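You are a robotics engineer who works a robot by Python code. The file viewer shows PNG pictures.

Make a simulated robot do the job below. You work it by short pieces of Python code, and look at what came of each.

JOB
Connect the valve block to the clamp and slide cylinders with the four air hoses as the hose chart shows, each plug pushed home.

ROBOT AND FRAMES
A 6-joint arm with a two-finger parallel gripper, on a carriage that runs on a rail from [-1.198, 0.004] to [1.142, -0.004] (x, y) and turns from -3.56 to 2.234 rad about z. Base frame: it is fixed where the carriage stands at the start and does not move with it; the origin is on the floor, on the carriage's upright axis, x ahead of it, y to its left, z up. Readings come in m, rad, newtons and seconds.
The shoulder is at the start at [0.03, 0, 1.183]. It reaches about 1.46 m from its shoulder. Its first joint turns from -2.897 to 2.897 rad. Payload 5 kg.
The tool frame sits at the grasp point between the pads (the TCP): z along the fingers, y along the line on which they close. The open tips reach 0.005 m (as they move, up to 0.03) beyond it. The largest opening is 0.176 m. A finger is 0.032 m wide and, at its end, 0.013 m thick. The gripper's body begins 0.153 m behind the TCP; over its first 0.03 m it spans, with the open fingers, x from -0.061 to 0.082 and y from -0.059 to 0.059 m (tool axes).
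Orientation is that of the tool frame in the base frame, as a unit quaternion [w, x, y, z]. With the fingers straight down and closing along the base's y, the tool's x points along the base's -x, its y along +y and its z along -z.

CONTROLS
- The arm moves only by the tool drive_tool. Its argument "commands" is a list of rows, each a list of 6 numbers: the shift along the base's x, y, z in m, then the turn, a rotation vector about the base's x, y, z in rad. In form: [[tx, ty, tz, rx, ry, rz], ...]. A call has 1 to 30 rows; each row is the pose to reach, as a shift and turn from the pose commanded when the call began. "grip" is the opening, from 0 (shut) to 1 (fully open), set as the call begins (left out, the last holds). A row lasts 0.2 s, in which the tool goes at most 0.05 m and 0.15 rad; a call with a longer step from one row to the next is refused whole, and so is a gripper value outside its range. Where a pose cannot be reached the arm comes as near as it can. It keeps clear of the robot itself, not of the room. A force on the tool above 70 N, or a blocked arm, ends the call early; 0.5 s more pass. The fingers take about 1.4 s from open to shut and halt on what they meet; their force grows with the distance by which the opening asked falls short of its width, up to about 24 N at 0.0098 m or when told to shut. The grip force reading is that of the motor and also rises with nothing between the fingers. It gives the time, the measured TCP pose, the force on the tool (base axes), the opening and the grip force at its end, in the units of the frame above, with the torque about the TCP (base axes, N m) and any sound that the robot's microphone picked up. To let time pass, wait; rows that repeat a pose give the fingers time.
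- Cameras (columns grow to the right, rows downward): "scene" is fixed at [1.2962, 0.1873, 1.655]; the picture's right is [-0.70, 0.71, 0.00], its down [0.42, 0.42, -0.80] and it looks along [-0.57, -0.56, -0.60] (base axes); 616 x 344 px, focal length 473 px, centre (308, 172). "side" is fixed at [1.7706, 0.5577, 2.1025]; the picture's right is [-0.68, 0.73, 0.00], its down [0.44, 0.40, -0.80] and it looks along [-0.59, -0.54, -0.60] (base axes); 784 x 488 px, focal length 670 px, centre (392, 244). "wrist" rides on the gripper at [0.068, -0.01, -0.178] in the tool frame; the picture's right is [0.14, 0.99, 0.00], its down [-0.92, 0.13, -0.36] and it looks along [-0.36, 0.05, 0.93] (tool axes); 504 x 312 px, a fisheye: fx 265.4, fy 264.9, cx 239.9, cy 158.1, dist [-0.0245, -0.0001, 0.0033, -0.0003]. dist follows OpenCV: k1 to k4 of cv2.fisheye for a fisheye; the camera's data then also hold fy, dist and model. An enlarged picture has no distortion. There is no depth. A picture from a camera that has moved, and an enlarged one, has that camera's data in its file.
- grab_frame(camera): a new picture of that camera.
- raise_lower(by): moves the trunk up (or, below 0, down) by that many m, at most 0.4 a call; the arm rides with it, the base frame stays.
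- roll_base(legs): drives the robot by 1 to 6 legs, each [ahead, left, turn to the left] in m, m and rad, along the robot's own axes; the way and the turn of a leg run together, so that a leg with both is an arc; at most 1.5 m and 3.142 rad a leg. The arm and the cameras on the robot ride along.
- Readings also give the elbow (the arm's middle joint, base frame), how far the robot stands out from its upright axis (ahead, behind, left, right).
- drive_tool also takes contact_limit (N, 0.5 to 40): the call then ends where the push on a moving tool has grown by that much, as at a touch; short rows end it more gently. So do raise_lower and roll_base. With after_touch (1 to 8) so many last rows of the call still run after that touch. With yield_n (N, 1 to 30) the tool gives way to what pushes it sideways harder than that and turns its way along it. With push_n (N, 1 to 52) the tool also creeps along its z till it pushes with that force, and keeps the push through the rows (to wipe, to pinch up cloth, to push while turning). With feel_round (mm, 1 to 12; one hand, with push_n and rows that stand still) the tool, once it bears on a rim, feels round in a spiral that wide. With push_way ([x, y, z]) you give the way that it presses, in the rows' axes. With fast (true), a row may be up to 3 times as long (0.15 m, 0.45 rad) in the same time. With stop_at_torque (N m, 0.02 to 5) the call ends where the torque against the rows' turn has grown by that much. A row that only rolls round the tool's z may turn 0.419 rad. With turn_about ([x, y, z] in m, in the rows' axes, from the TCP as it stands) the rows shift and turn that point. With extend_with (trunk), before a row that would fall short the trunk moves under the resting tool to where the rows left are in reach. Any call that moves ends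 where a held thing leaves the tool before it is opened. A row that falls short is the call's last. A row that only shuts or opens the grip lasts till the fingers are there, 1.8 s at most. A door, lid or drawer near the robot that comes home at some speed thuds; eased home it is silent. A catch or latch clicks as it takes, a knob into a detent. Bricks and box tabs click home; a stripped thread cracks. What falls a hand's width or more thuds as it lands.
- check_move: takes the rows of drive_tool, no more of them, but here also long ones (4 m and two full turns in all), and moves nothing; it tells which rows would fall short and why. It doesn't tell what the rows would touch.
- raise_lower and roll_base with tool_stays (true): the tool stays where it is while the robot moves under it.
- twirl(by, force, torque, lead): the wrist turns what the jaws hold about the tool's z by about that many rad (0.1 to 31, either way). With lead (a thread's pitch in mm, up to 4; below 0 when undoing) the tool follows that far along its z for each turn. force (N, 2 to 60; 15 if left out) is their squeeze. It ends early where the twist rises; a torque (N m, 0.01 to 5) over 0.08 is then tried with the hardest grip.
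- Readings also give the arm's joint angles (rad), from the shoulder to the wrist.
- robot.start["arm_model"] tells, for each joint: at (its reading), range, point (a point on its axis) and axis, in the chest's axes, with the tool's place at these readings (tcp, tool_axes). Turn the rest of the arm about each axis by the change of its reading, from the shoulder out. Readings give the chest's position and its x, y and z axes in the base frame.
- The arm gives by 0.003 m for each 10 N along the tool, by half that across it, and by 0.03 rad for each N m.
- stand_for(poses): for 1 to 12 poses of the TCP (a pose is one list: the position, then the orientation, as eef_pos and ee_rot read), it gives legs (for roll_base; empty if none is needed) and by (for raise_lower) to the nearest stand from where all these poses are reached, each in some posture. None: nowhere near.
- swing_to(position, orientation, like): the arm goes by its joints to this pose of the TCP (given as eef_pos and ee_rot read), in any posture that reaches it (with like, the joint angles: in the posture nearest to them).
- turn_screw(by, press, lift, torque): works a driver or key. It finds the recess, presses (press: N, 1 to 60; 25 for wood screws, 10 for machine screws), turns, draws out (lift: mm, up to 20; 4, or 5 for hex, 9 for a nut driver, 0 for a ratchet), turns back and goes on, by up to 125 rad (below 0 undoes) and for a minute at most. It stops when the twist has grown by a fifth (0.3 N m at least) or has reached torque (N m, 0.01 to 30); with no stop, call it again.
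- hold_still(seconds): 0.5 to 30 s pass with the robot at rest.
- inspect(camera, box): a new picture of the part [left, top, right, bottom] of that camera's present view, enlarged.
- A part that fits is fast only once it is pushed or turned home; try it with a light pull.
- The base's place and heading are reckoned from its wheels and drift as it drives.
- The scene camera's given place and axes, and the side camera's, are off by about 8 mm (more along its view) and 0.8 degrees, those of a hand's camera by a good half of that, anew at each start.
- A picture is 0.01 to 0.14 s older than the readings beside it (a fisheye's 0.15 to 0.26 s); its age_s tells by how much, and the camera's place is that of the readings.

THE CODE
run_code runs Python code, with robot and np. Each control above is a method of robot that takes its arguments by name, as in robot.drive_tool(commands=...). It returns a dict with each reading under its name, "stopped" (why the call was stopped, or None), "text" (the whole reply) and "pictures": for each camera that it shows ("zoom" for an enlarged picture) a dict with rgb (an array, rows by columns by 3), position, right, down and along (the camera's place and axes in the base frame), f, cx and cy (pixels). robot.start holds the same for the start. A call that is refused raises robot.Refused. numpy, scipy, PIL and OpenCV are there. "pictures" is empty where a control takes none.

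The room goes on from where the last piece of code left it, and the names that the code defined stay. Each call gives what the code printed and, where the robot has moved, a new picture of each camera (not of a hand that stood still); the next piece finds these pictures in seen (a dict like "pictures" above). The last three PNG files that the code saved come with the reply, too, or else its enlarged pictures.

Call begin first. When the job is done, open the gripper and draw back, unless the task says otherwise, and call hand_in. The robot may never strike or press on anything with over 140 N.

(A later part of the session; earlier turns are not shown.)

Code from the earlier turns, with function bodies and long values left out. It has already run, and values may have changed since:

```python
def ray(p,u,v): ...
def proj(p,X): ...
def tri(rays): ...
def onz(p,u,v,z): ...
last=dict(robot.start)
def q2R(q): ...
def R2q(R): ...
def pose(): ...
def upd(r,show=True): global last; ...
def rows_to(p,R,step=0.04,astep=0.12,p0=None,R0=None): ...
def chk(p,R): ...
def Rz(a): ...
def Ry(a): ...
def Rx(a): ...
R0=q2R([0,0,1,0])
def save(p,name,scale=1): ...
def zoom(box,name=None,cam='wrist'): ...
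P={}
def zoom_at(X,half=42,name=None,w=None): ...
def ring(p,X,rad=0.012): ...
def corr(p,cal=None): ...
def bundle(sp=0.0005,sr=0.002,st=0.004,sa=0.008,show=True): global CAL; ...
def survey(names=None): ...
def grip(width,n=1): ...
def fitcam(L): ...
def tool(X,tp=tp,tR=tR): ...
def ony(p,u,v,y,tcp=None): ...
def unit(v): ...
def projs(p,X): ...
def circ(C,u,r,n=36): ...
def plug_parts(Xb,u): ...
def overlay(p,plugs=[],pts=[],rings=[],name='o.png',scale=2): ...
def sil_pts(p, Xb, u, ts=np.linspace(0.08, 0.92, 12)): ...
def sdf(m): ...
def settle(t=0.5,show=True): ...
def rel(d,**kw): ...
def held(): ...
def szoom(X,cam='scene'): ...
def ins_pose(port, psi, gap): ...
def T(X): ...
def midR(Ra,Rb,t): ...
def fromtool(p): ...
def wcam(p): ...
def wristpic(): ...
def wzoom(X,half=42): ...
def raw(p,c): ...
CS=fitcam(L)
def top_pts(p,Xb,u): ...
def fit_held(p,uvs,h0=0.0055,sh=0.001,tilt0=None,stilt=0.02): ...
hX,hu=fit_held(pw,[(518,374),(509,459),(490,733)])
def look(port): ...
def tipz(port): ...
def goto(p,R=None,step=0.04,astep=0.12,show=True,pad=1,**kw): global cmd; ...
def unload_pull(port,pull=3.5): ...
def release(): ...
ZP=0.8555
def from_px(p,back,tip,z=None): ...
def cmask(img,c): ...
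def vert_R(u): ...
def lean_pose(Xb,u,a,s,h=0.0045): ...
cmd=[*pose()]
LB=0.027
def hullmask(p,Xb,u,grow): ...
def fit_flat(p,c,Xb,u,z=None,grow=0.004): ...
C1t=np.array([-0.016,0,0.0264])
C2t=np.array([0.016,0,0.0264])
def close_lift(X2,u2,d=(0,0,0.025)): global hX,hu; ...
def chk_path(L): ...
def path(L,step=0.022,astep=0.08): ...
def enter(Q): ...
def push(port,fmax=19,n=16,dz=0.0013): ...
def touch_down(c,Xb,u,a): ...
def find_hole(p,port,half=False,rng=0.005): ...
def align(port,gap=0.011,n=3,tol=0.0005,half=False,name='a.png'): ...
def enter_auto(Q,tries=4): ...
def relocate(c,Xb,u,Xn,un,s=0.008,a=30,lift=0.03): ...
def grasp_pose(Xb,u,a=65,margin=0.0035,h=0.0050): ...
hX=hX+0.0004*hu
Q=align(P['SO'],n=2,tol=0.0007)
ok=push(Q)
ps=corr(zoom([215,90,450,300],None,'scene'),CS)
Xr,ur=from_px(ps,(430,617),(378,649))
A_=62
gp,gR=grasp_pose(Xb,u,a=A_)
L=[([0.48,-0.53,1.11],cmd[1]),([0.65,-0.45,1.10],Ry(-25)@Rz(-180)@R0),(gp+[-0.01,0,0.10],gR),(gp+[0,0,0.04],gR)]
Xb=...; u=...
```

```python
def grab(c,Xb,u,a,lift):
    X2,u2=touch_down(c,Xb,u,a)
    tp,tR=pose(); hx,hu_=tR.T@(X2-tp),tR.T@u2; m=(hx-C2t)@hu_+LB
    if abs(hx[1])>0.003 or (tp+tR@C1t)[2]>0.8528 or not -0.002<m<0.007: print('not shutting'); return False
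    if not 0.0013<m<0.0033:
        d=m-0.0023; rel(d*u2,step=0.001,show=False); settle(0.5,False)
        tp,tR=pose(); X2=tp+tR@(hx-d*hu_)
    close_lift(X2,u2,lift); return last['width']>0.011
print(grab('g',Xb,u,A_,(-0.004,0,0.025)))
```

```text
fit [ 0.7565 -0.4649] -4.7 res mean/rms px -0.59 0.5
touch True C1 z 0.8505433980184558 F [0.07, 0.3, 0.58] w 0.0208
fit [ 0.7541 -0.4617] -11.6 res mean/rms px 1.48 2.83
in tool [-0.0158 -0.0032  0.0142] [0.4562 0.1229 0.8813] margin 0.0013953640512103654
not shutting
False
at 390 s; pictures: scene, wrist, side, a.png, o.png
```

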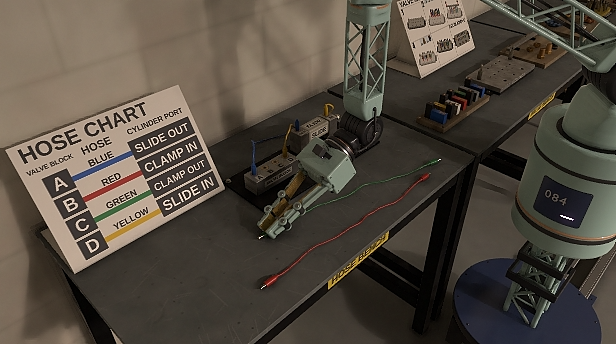

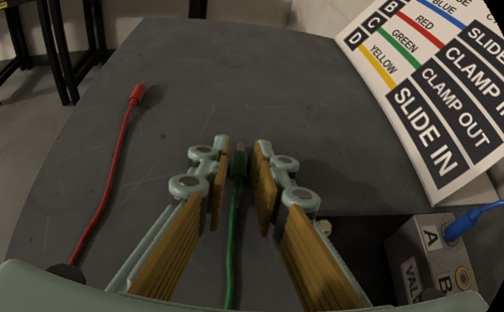

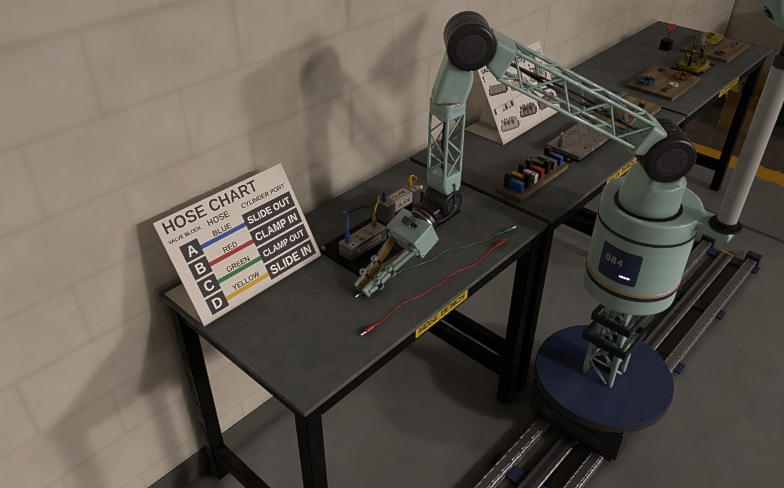

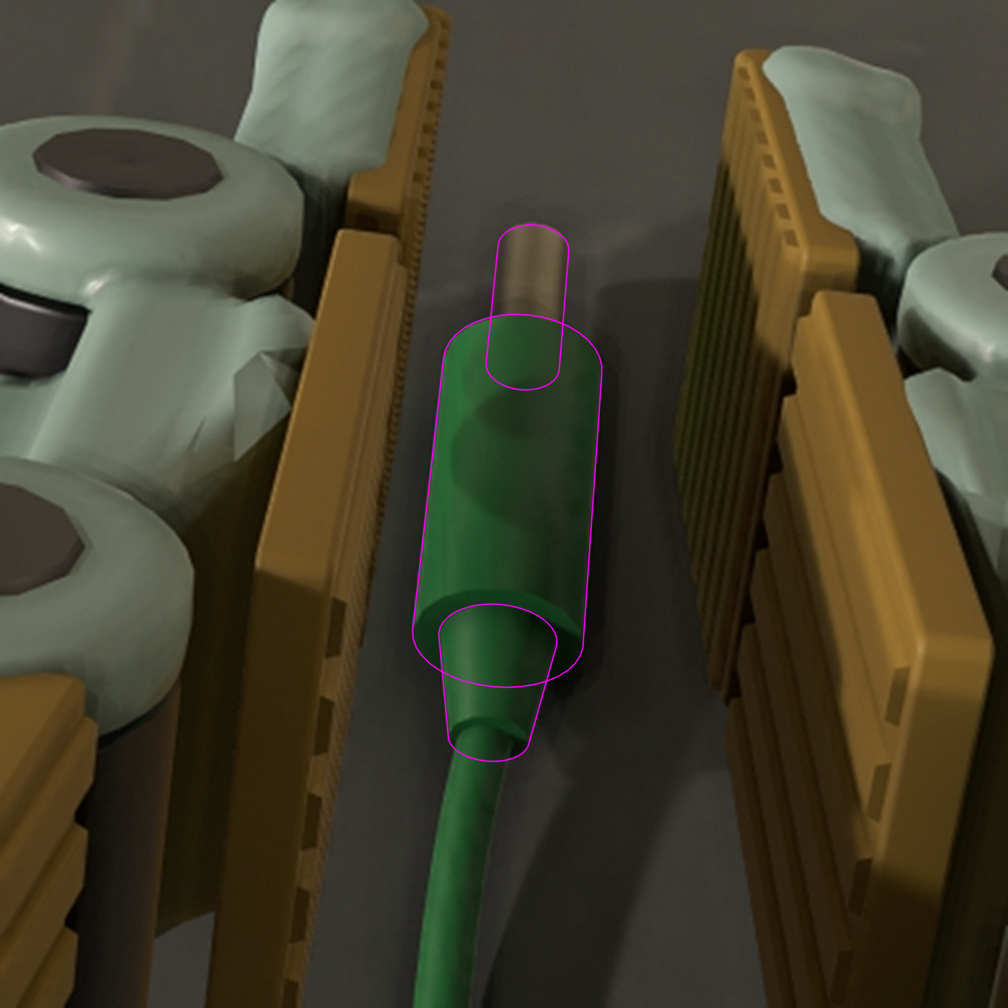

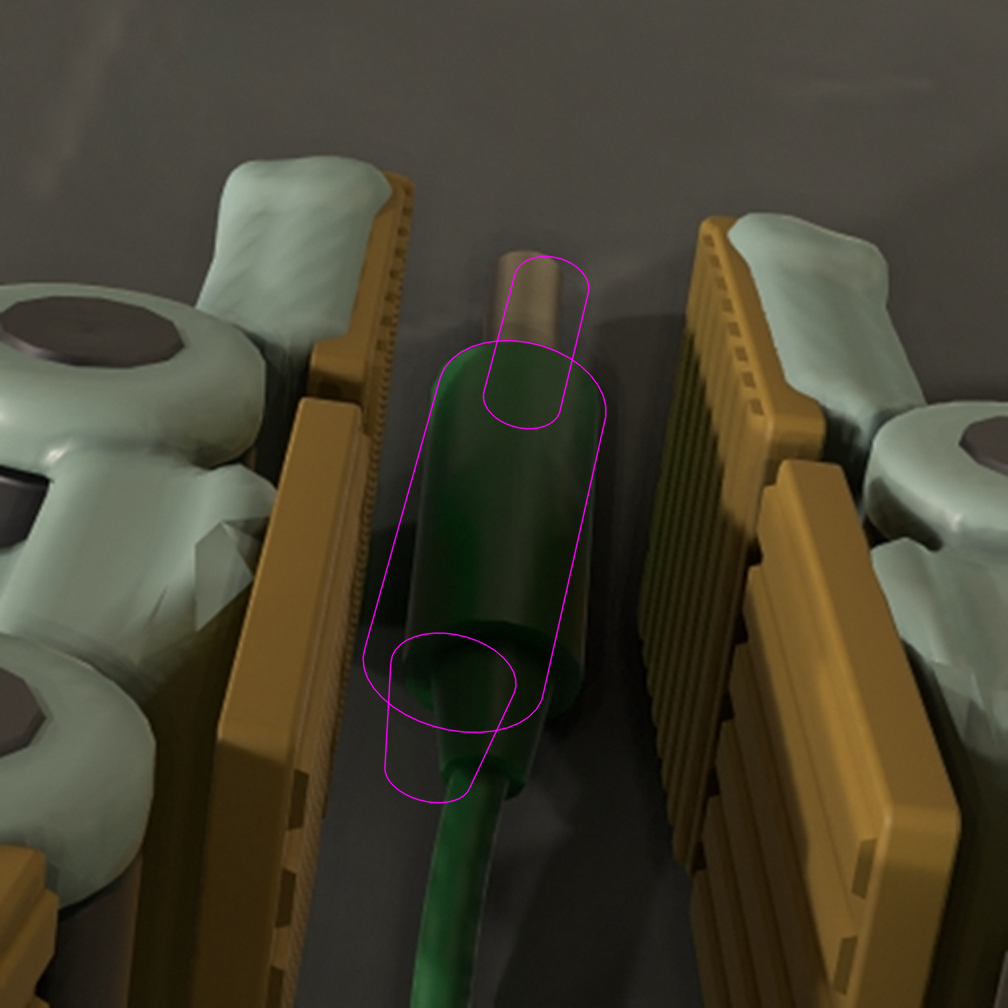

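```python
u2=unit([np.cos(np.radians(-4.7)),np.sin(np.radians(-4.7)),0])
rel(-0.0008*u2,step=0.001,show=False); settle(0.5,False)
tp,tR=pose(); X2=tp+tR@(np.array([-0.0158,0,0.0142])+0.001*(tR.T@u2))
pw=close_lift(X2,u2,(-0.004,0,0.025)); print(hX,hu)
```

```text
t 392.2 pos [0.7465, -0.4638, 0.8772] q [0.024, 0.855, -0.034, 0.518] F [0.0, 0.0, 0.1] M [-0.05, -0.01, 0.0] w 0.013 gf 23.7 stop None {}
t 392.7 pos [0.7465, -0.4637, 0.8773] q [0.024, 0.855, -0.034, 0.518] F [-0.9, 1.0, 0.7] M [0.0, 0.04, -0.02] w 0.013 gf 23.3 stop None {}
t 394.0 pos [0.7457, -0.4652, 0.9016] q [0.024, 0.855, -0.034, 0.518] F [0.1, 0.6, 0.2] M [0.02, 0.03, 0.02] w 0.013 gf 23.9 stop None {}
t 394.5 pos [0.7457, -0.4653, 0.9011] q [0.024, 0.855, -0.034, 0.518] F [-1.1, -0.8, -0.9] M [-0.03, 0.01, 0.03] w 0.013 gf 23.7 stop None {}
[-0.0153  0.      0.0151] [0.4627 0.     0.8865]
at 395 s; pictures: scene, wrist, side, b.png
```

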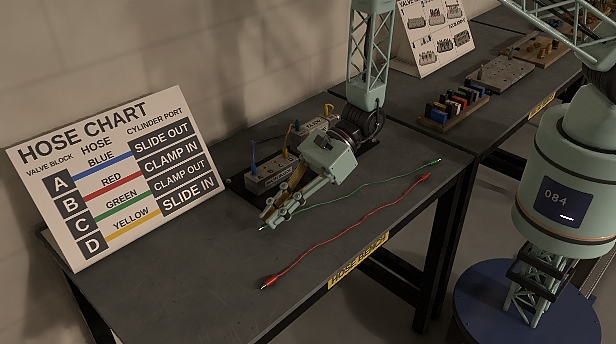

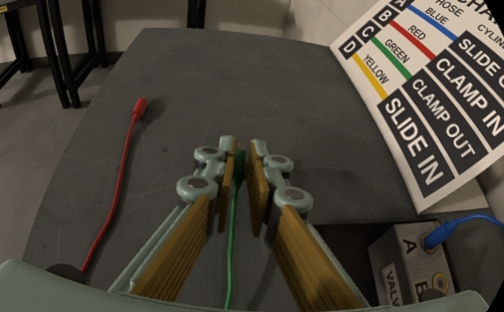

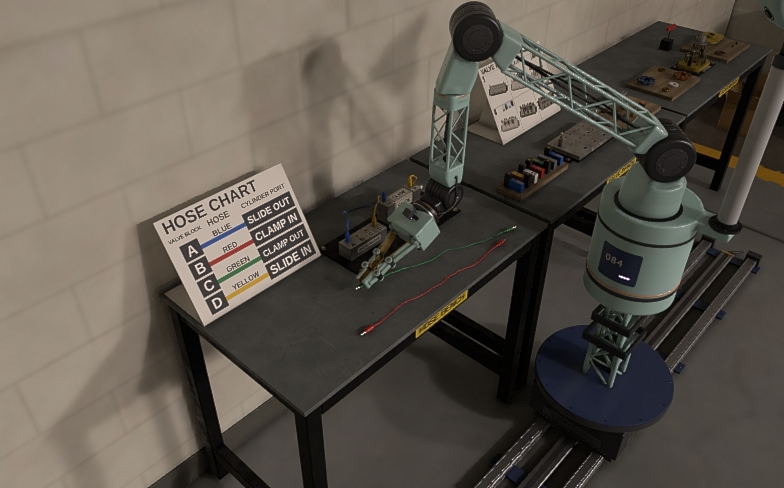

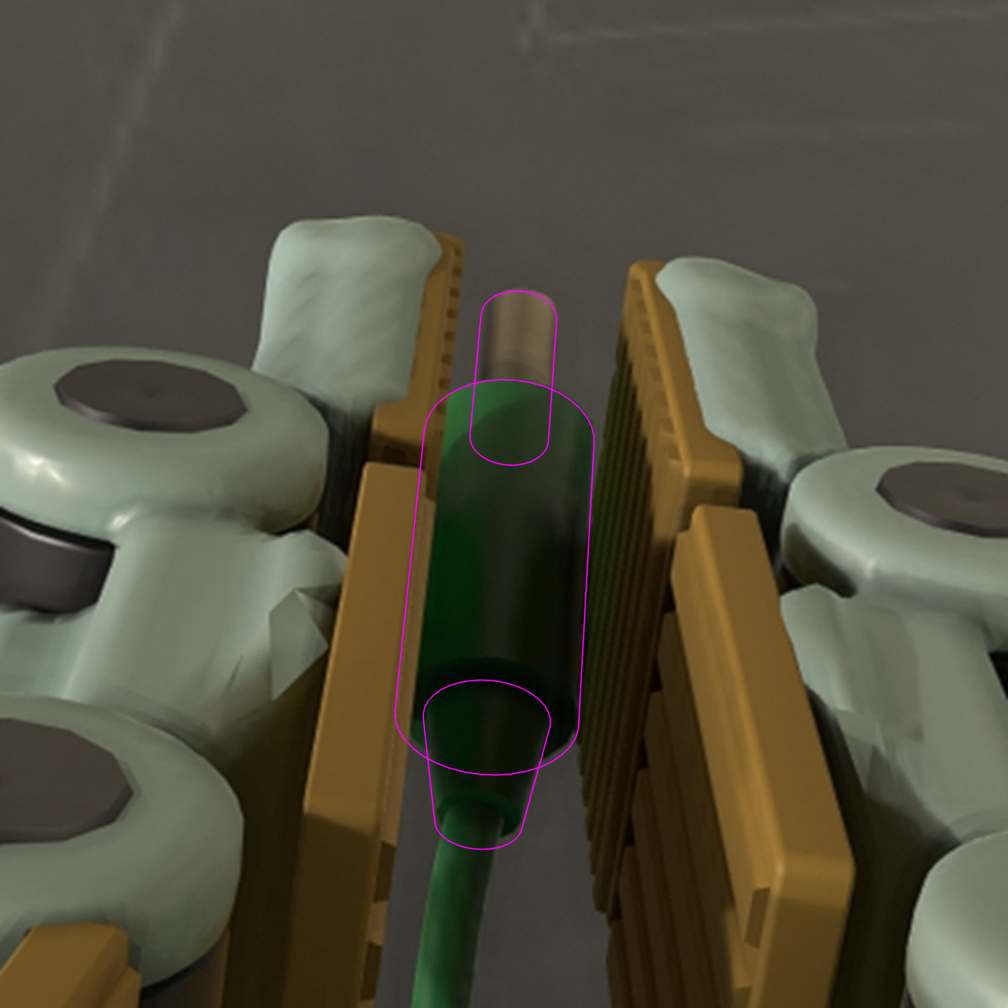

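```python
ip,iR=ins_pose(P['C'],48,0.03)
L=[([0.72,-0.47,0.99],midR(cmd[1],iR,0.35)),([0.66,-0.53,1.02],iR),(ip+[0.005,0.012,0.015],iR),(ip,iR)]
chk_path(L)
if path(L) and last['width']>0.011:
    pw,ps=look(P['C'])
    save(zoom([215,90,450,300],None,'scene'),'a.png',2)
```

```text
11 every row is in reach
t 396.7 pos [0.72, -0.469, 0.9902] q [0.057, 0.95, 0.13, 0.277] F [0.0, 0.0, -0.4] M [-0.01, 0.02, -0.03] w 0.013 gf 23.9 stop None {}
t 400.4 pos [0.6606, -0.5308, 1.0191] q [0.101, 0.888, 0.392, -0.218] F [0.0, -0.2, -0.5] M [-0.01, 0.03, -0.02] w 0.013 gf 23.8 stop None {}
t 401.7 pos [0.6153, -0.5927, 0.9939] q [0.101, 0.888, 0.392, -0.217] F [0.2, -1.0, -0.1] M [-0.03, 0.0, 0.02] w 0.013 gf 23.5 stop None {}
t 402.4 pos [0.6119, -0.6042, 0.9796] q [0.101, 0.888, 0.392, -0.218] F [0.7, 0.4, -0.1] M [-0.04, 0.01, 0.02] w 0.013 gf 23.9 stop None {}
t 402.9 pos [0.612, -0.6046, 0.9797] q [0.101, 0.888, 0.393, -0.217] F [0.1, -0.9, -0.4] M [0.01, -0.02, -0.02] w 0.013 gf 23.6 stop None {}
tip-port [ 0.0023 -0.001   0.0299] axis [ 0.0051 -0.0075 -1.    ]
at 404 s; pictures: scene, wrist, side, b.png, c.png, a.png
```

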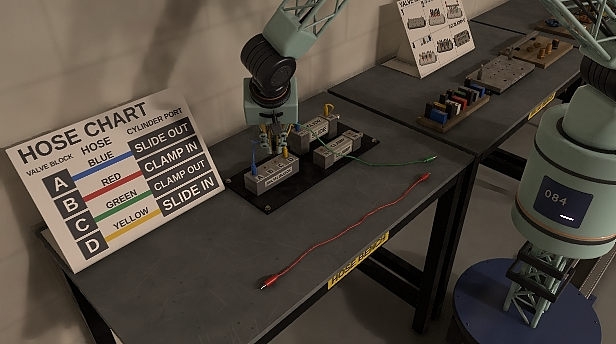

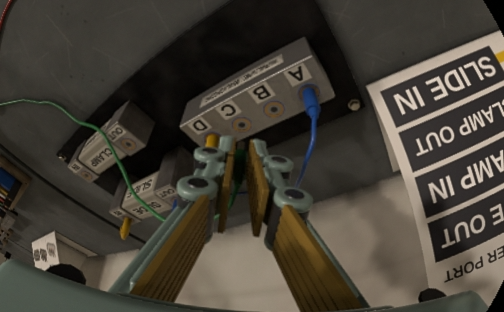

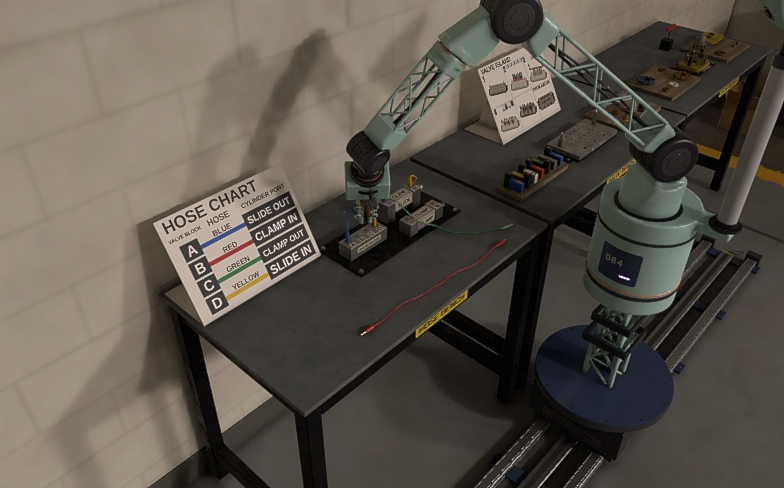

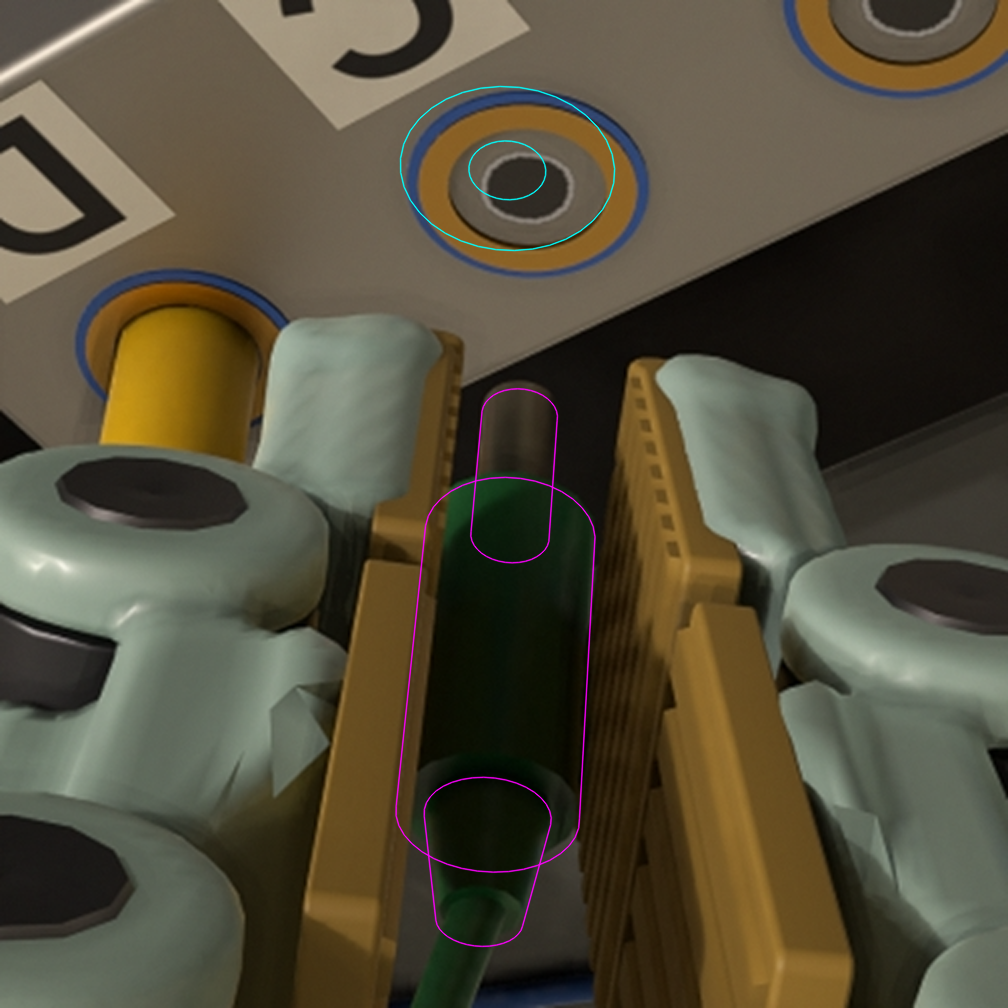

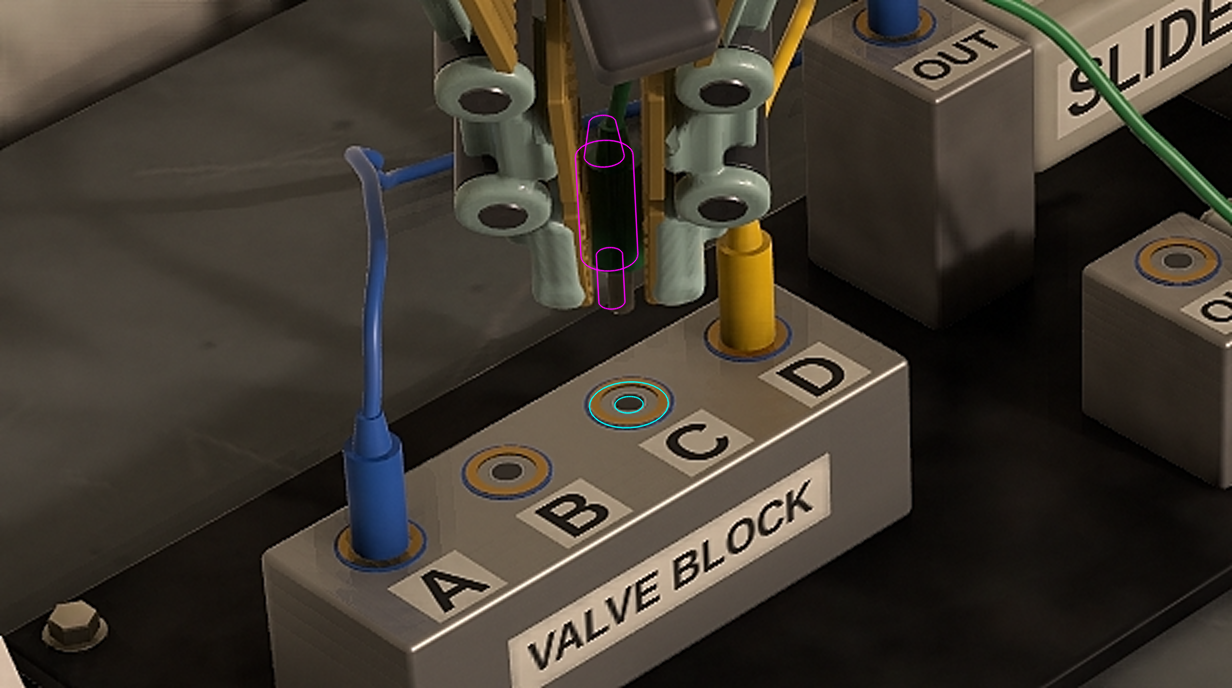

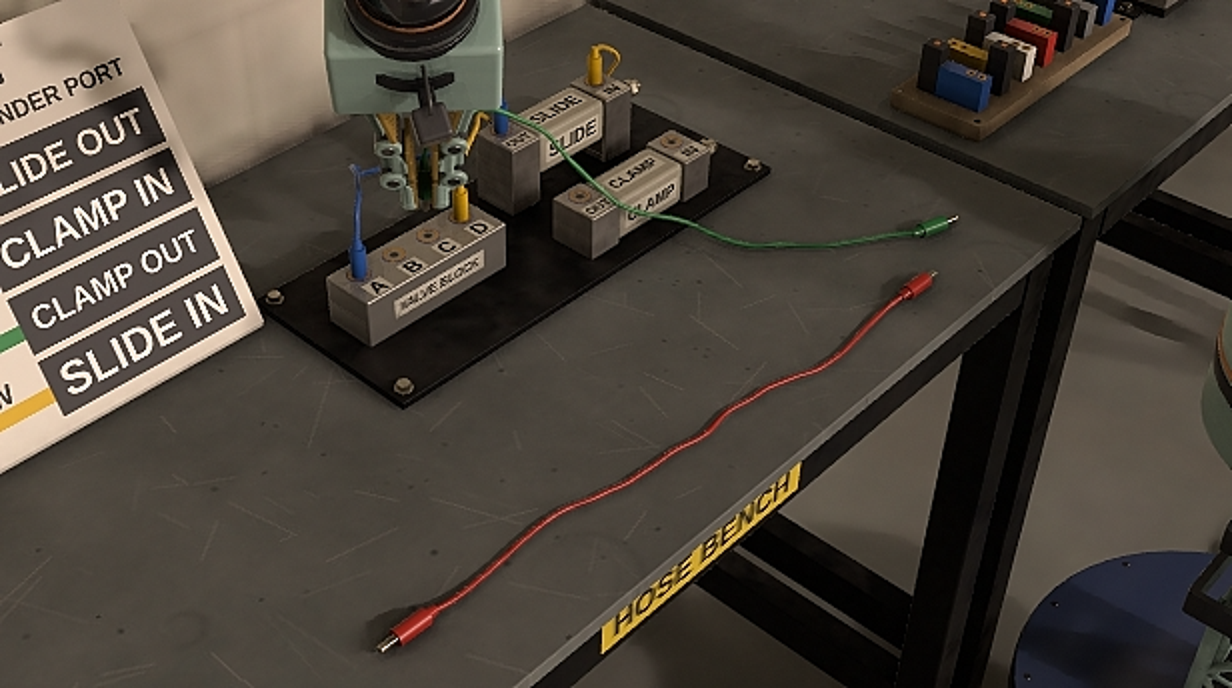

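```python
hX=hX+0.0006*hu
Q=align(P['C'],n=2,tol=0.0007)
if Q is not None:
    ok=enter_auto(Q); print(ok)
    pw,ps=look(Q)
```

```text
hole [ 0.5965 -0.6219  0.9035] score 62.8 err mm [ -1.9  -1.7 -18.3]
hole [ 0.5957 -0.621   0.9035] score 60.8 err mm [ 0.2 -0.7 -0.8]
stopped True tip [-1.3  0.2 -6.9] F [1.5, 1.32, -0.19] []
True
tip-port [-0.0013  0.0002 -0.0069] axis [ 0.0086 -0.006  -0.9999]
at 412 s; pictures: scene, wrist, side, a.png, b.png, c.png
```

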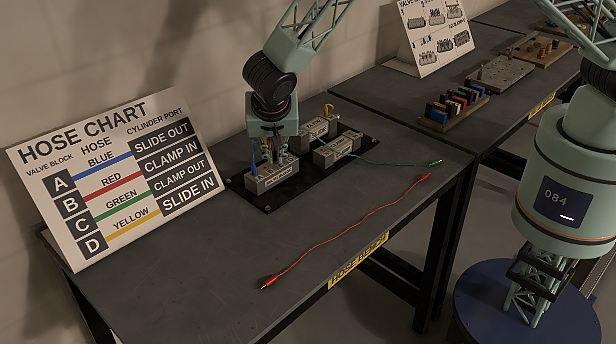

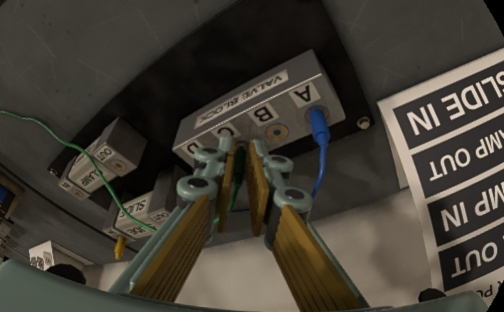

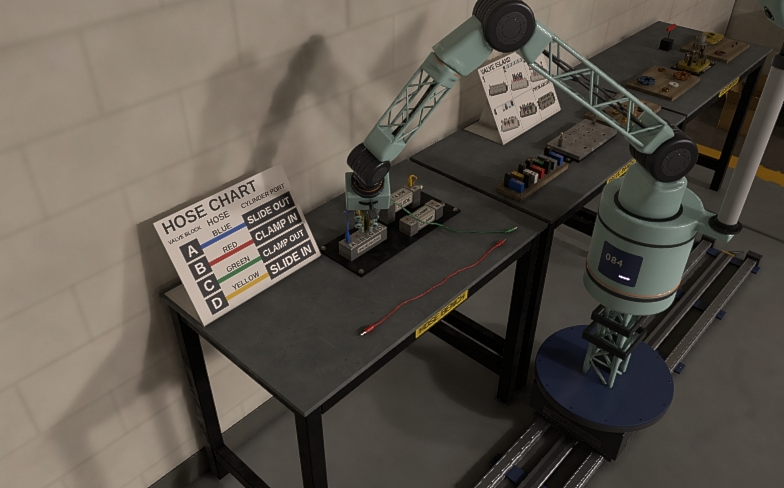

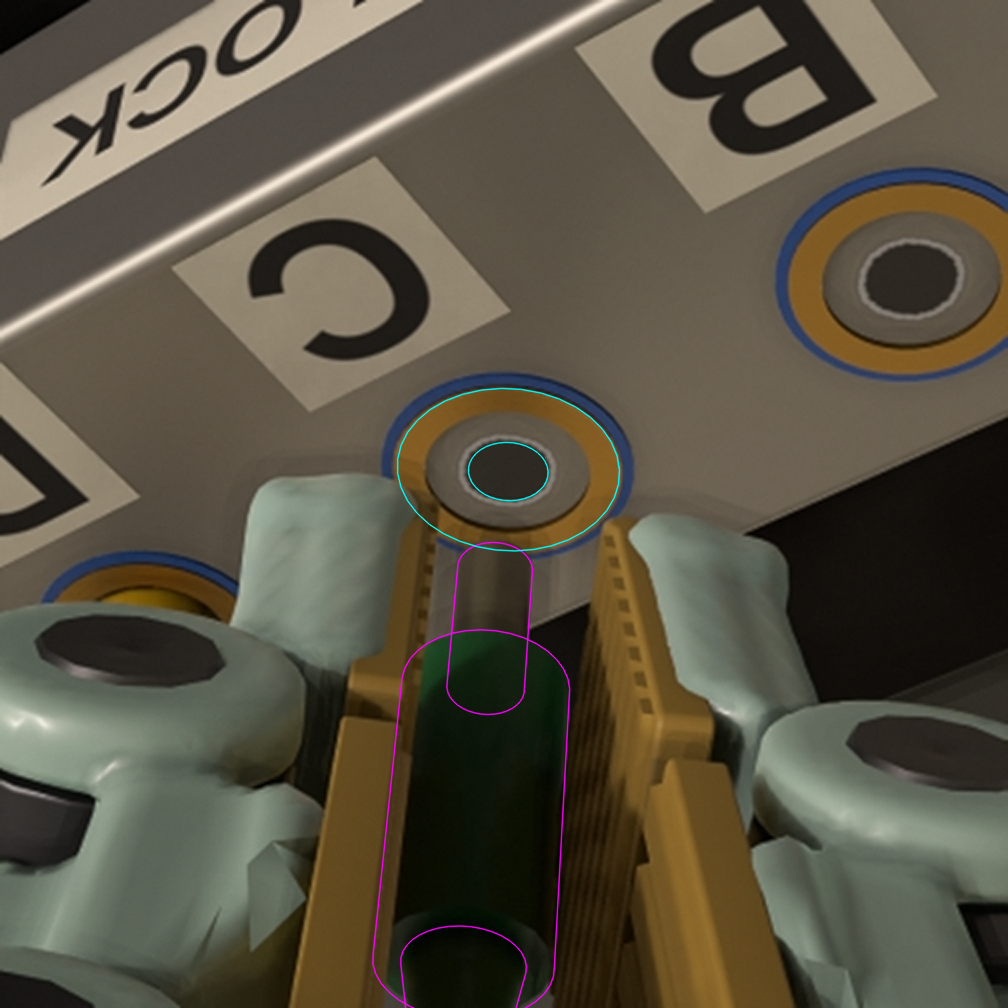

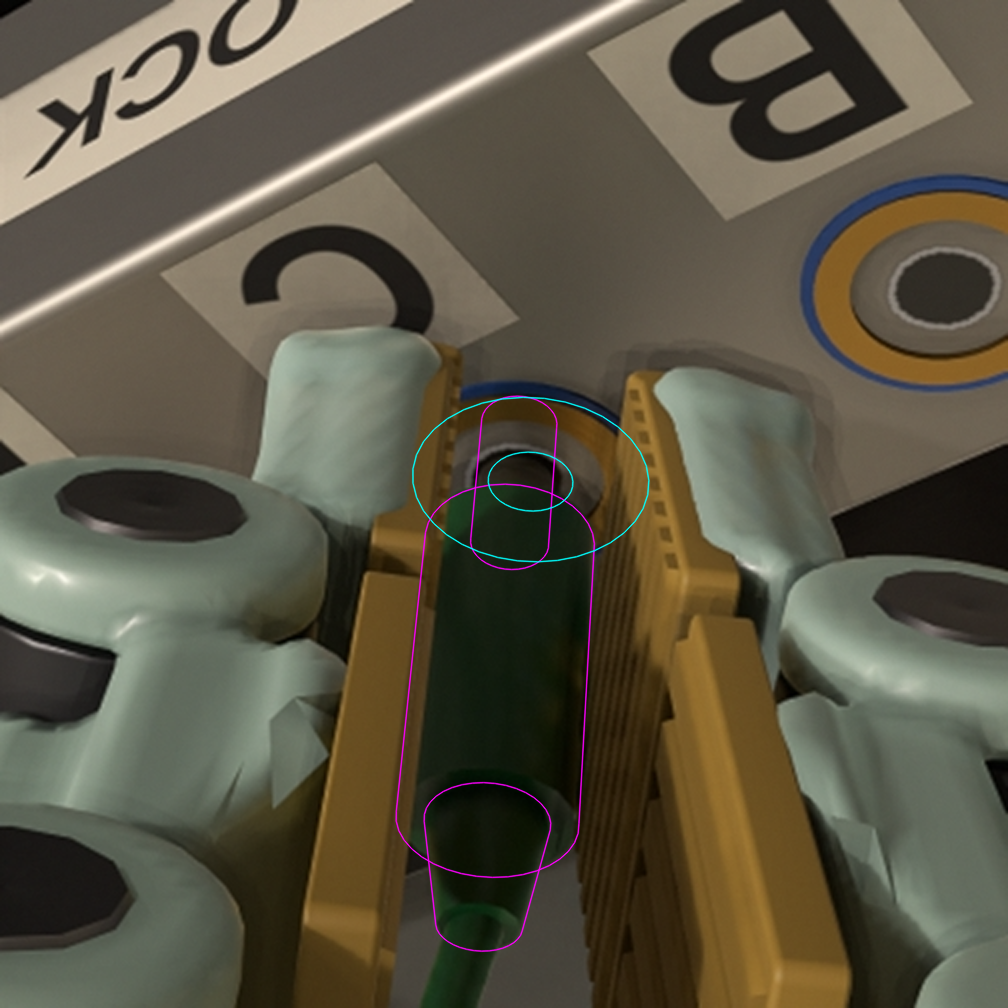

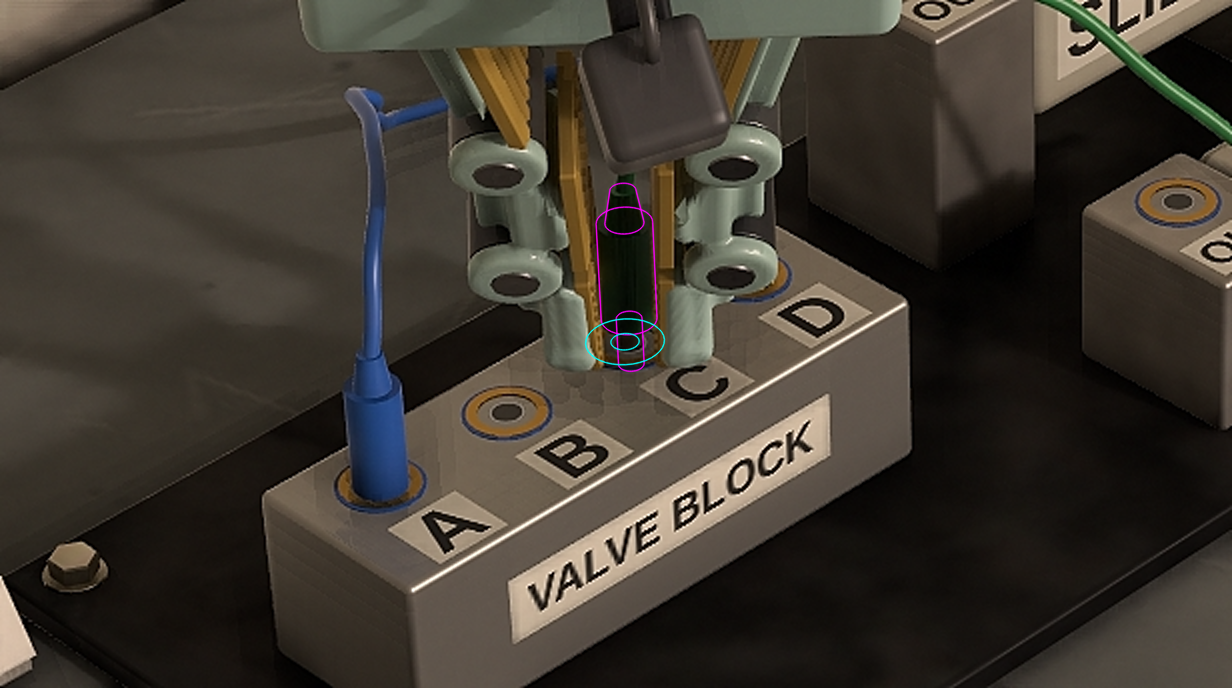

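```python
ok=push(Q); print('snap',ok)
if ok:
    unload_pull(Q,pull=3)
    release()
    overlay(wzoom(Q+[0,0,0.015]),name='a.png')
    L=[([0.64,-0.53,1.13],cmd[1]),([0.50,-0.42,1.15],Rz(-80)@R0),([0.32,-0.38,1.02],Ry(27)@R0)]
    chk_path(L); grip(0.09)
    path(L,step=0.04,astep=0.12)
    pz=wzoom([0.28,-0.34,ZP],60); save(pz,'b.png',2)
```

```text
0 tip [-1.3  0.1 -6.9] F [0.64 0.96 2.2 ] M [0.0, 0.01, 0.03] w 0.013 []
1 tip [-1.5  0.3 -6.9] F [-0.8   0.67  5.6 ] M [-0.03, 0.06, 0.01] w 0.013 []
2 tip [-0.4  0.9 -7. ] F [-1.13  0.33  7.24] M [-0.1, 0.16, -0.05] w 0.013 []
3 tip [-0.3  0.9 -7.5] F [-1.05 -0.06  8.85] M [-0.14, 0.18, -0.02] w 0.013 []
4 tip [-0.8  0.4 -8. ] F [-1.82  0.48 11.17] M [-0.16, 0.23, -0.02] w 0.013 []
5 tip [-0.9  0.3 -8.3] F [-0.35  1.34 11.89] M [-0.12, 0.18, -0.03] w 0.013 []
6 tip [  0.1   0.1 -11.4] F [ 0.22  2.08 10.18] M [-0.05, 0.13, 0.0] w 0.013 ['heard: snap']
7 tip [  0.1  -0.5 -12.5] F [1.07 2.2  9.77] M [-0.09, 0.11, -0.01] w 0.013 []
8 tip [ -0.5   0.7 -12.2] F [ 0.74  2.31 12.22] M [-0.12, 0.18, -0.04] w 0.013 []
9 tip [ -0.5   0.8 -12.2] F [-0.36  2.57 14.37] M [-0.11, 0.22, -0.05] w 0.013 []
10 tip [ -0.4   0.7 -12.6] F [-0.57  1.6  17.85] M [-0.25, 0.3, 0.02] w 0.013 []
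11 tip [  0.5  -0.5 -13.8] F [-0.83  2.28 18.56] M [-0.17, 0.3, -0.01] w 0.013 []
12 tip [  0.5  -0.4 -13.9] F [-1.21  1.52 21.11] M [-0.21, 0.37, -0.02] w 0.013 []
snap True
up [  0.5  -0.3 -13.9] [-0.39, 1.91, 13.52] []
up [  0.6  -0.4 -13.8] [0.81, 1.93, 6.43] []
up [  0.5  -0.4 -13.8] [1.63, 2.64, 4.03] []
up [  0.6  -0.2 -13.9] [2.02, 1.95, 2.1] []
up [  0.6  -0.2 -13.9] [1.77, 2.24, 2.26] []
up [  0.6  -0.3 -13.8] [1.91, 2.11, -0.78] []
up [  0.5  -0.2 -13.8] [0.9, 1.08, -3.36] []
rest [  0.5  -0.2 -13.8] [0.92, 0.97, -3.73]
t 429.6 pos [0.6081, -0.6047, 0.9367] q [0.101, 0.887, 0.392, -0.221] F [-0.6, -0.3, 0.1] M [-0.01, 0.0, 0.01] w 0.0216 gf 0.0 stop None {}
t 430.6 pos [0.6135, -0.6005, 0.9474] q [0.102, 0.887, 0.392, -0.221] F [0.4, 0.5, 0.3] M [-0.02, 0.02, 0.05] w 0.0216 gf 0.0 stop None {}
t 432.2 pos [0.6341, -0.5766, 1.0086] q [0.102, 0.887, 0.392, -0.221] F [0.3, -0.2, 0.0] M [0.01, -0.03, -0.01] w 0.0296 gf 0.1 stop None {}
14 every row is in reach
t 433.7 pos [0.634, -0.5765, 1.0089] q [0.101, 0.887, 0.392, -0.221] F [0.4, 0.3, 0.4] M [-0.01, -0.02, 0.02] w 0.0897 gf 0.0 stop None {}
t 435.3 pos [0.6404, -0.5282, 1.1294] q [0.101, 0.887, 0.395, -0.217] F [-1.2, -0.3, -0.1] M [-0.03, 0.02, 0.0] w 0.0897 gf 0.0 stop None {}
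t 437.6 pos [0.5001, -0.4187, 1.1504] q [0.004, 0.639, 0.769, -0.002] F [-0.1, -0.1, -0.3] M [-0.03, 0.03, 0.01] w 0.0897 gf 0.1 stop None {}
t 440.5 pos [0.3212, -0.3801, 1.0201] q [-0.231, -0.003, 0.973, -0.001] F [-0.7, 0.4, 0.0] M [0.04, -0.04, -0.03] w 0.0897 gf 0.0 stop None {}
t 441.0 pos [0.3214, -0.3801, 1.0205] q [-0.231, -0.002, 0.973, -0.002] F [-0.3, 0.9, 0.2] M [0.0, 0.0, -0.05] w 0.0897 gf 0.0 stop None {}
at 441 s; pictures: scene, wrist, side, a.png, b.png
```

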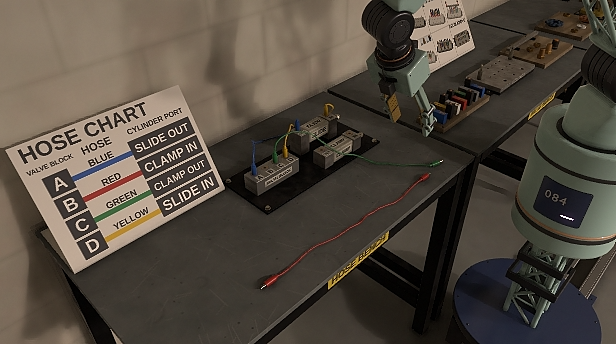

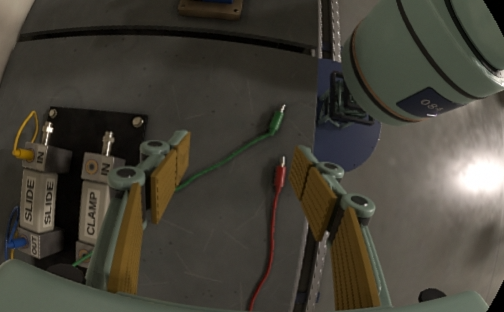

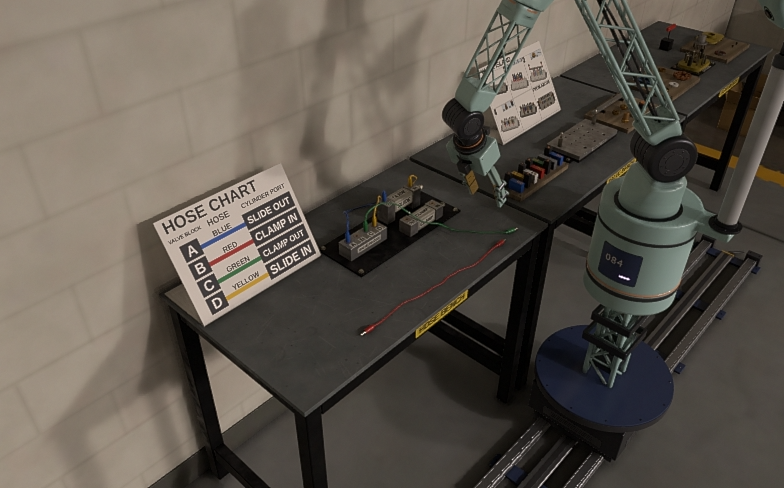

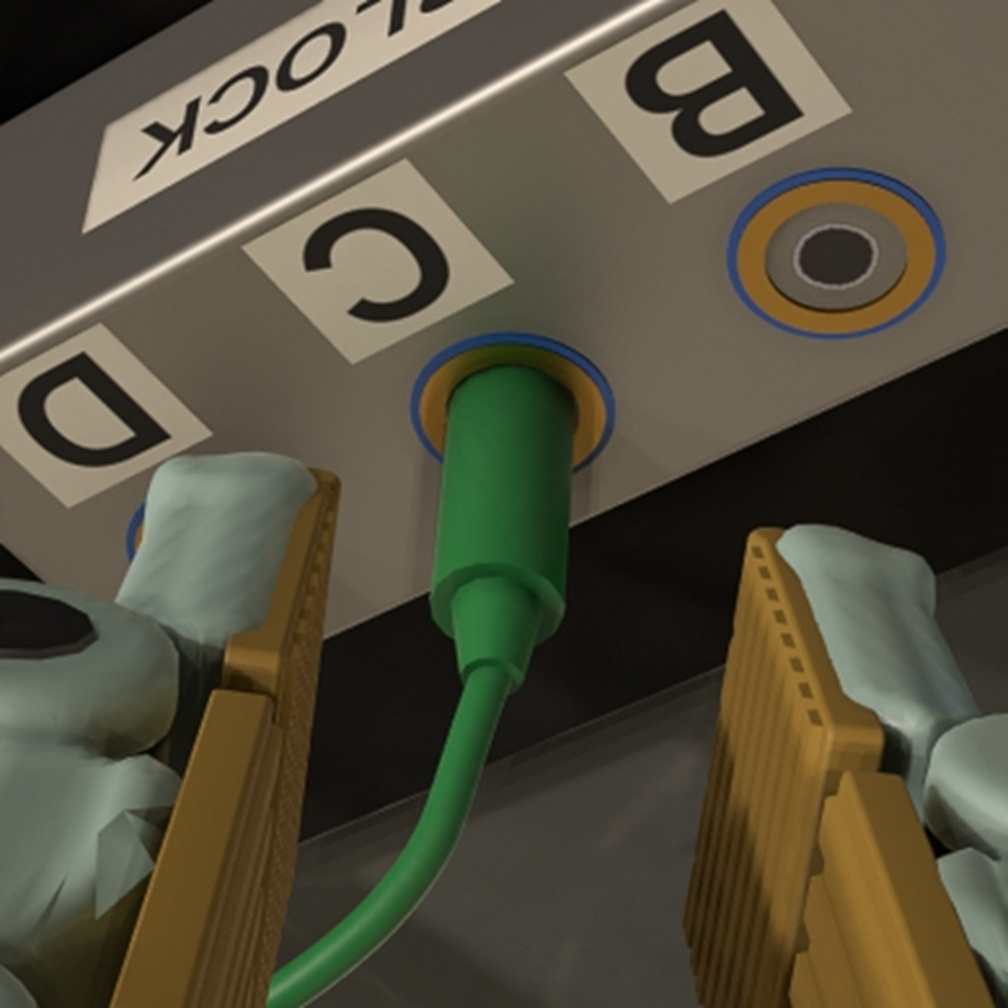

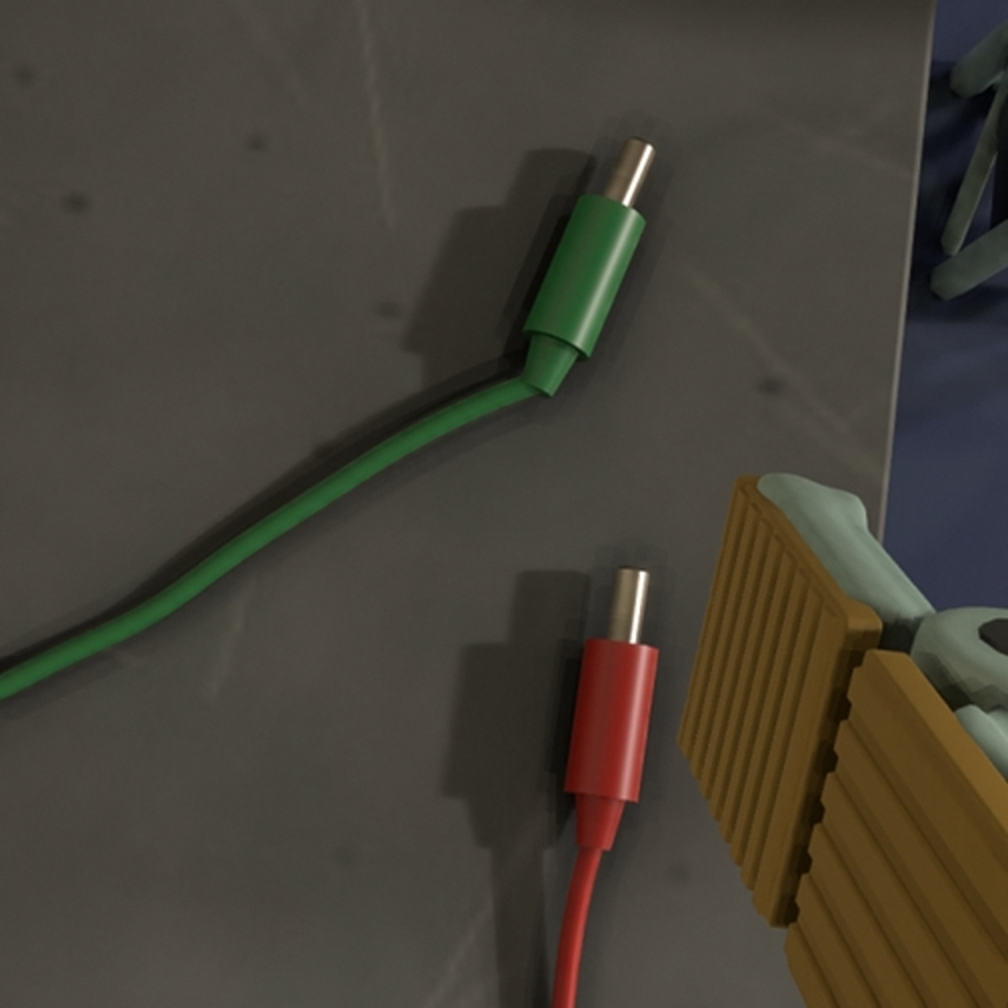

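```python
X,u=from_px(pz,(558,343),(641,141)); Xb,u=fit_flat(pz,'g',X,u)
A_=62
gp,gR=grasp_pose(Xb,u,a=A_)
L=[(gp+[0,0,0.10],gR),(gp+[0,0,0.035],gR)]
chk_path(L)
def touch_down(c,Xb,u,a):
    gp,gR=grasp_pose(Xb,u,a=a)
    goto(gp+[0,0,0.016],gR,step=0.01,show=False,grip=0.021/0.176); settle(1.2,False)
    p=wzoom(Xb+0.014*u); Xb,u=fit_flat(p,c,Xb,u,grow=0.004); overlay(p,[(Xb,u)],name='a.png')
    gp,gR=grasp_pose(Xb,u,a=a); e=pose()[0]-cmd[0]; e[2]=0
    goto(gp-e+[0,0,0.005],gR,step=0.005,show=False,contact_limit=6)
    r=rel([0,0,-0.009],step=0.0008,contact_limit=3.5,pad=0,show=False)
    settle(0.5,False); tp,tR=pose(); zc=(tp+tR@C1t)[2]
    print('touch',bool(r['stopped']),'C1 z',zc,'F',last['mean force'],'w',last['width'])
    u2=unit([tR[0,2],tR[1,2],0]); hx=np.array([-0.0153,0,0.0151]); X2=tp+tR@hx
    p=wzoom(X2+0.014*u2); overlay(p,[(X2,u2)],name='o.png')
    return X2,u2
if path(L,step=0.03,astep=0.1):
    p=wzoom(Xb+0.014*u); Xb,u=fit_flat(p,'g',Xb,u,grow=0.006)
    X2,u2=touch_down('g',Xb,u,A_)
```

```text
fit [ 0.2486 -0.3317] 163.9 res mean/rms px -0.46 0.55
5 every row is in reach
t 442.9 pos [0.2571, -0.3328, 0.978] q [-0.51, 0.119, 0.849, 0.069] F [-0.2, -0.6, 0.4] M [-0.1, -0.06, 0.13] w 0.0897 gf 0.1 stop None {}
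t 444.0 pos [0.256, -0.3342, 0.9129] q [-0.512, 0.118, 0.848, 0.071] F [0.3, -0.9, -0.3] M [-0.02, 0.01, -0.01] w 0.0897 gf 0.1 stop None {}
t 444.5 pos [0.2561, -0.3343, 0.9131] q [-0.507, 0.119, 0.851, 0.071] F [-0.1, -0.3, 0.2] M [-0.05, 0.02, 0.0] w 0.0897 gf 0.0 stop None {}
fit [ 0.2467 -0.3307] 163.9 res mean/rms px -0.43 0.77
fit [ 0.2478 -0.3308] 164.0 res mean/rms px -0.09 0.77
touch True C1 z 0.8503833411654605 F [0.06, -0.14, 0.68] w 0.0214
at 450 s; pictures: scene, wrist, side, a.png, o.png
```

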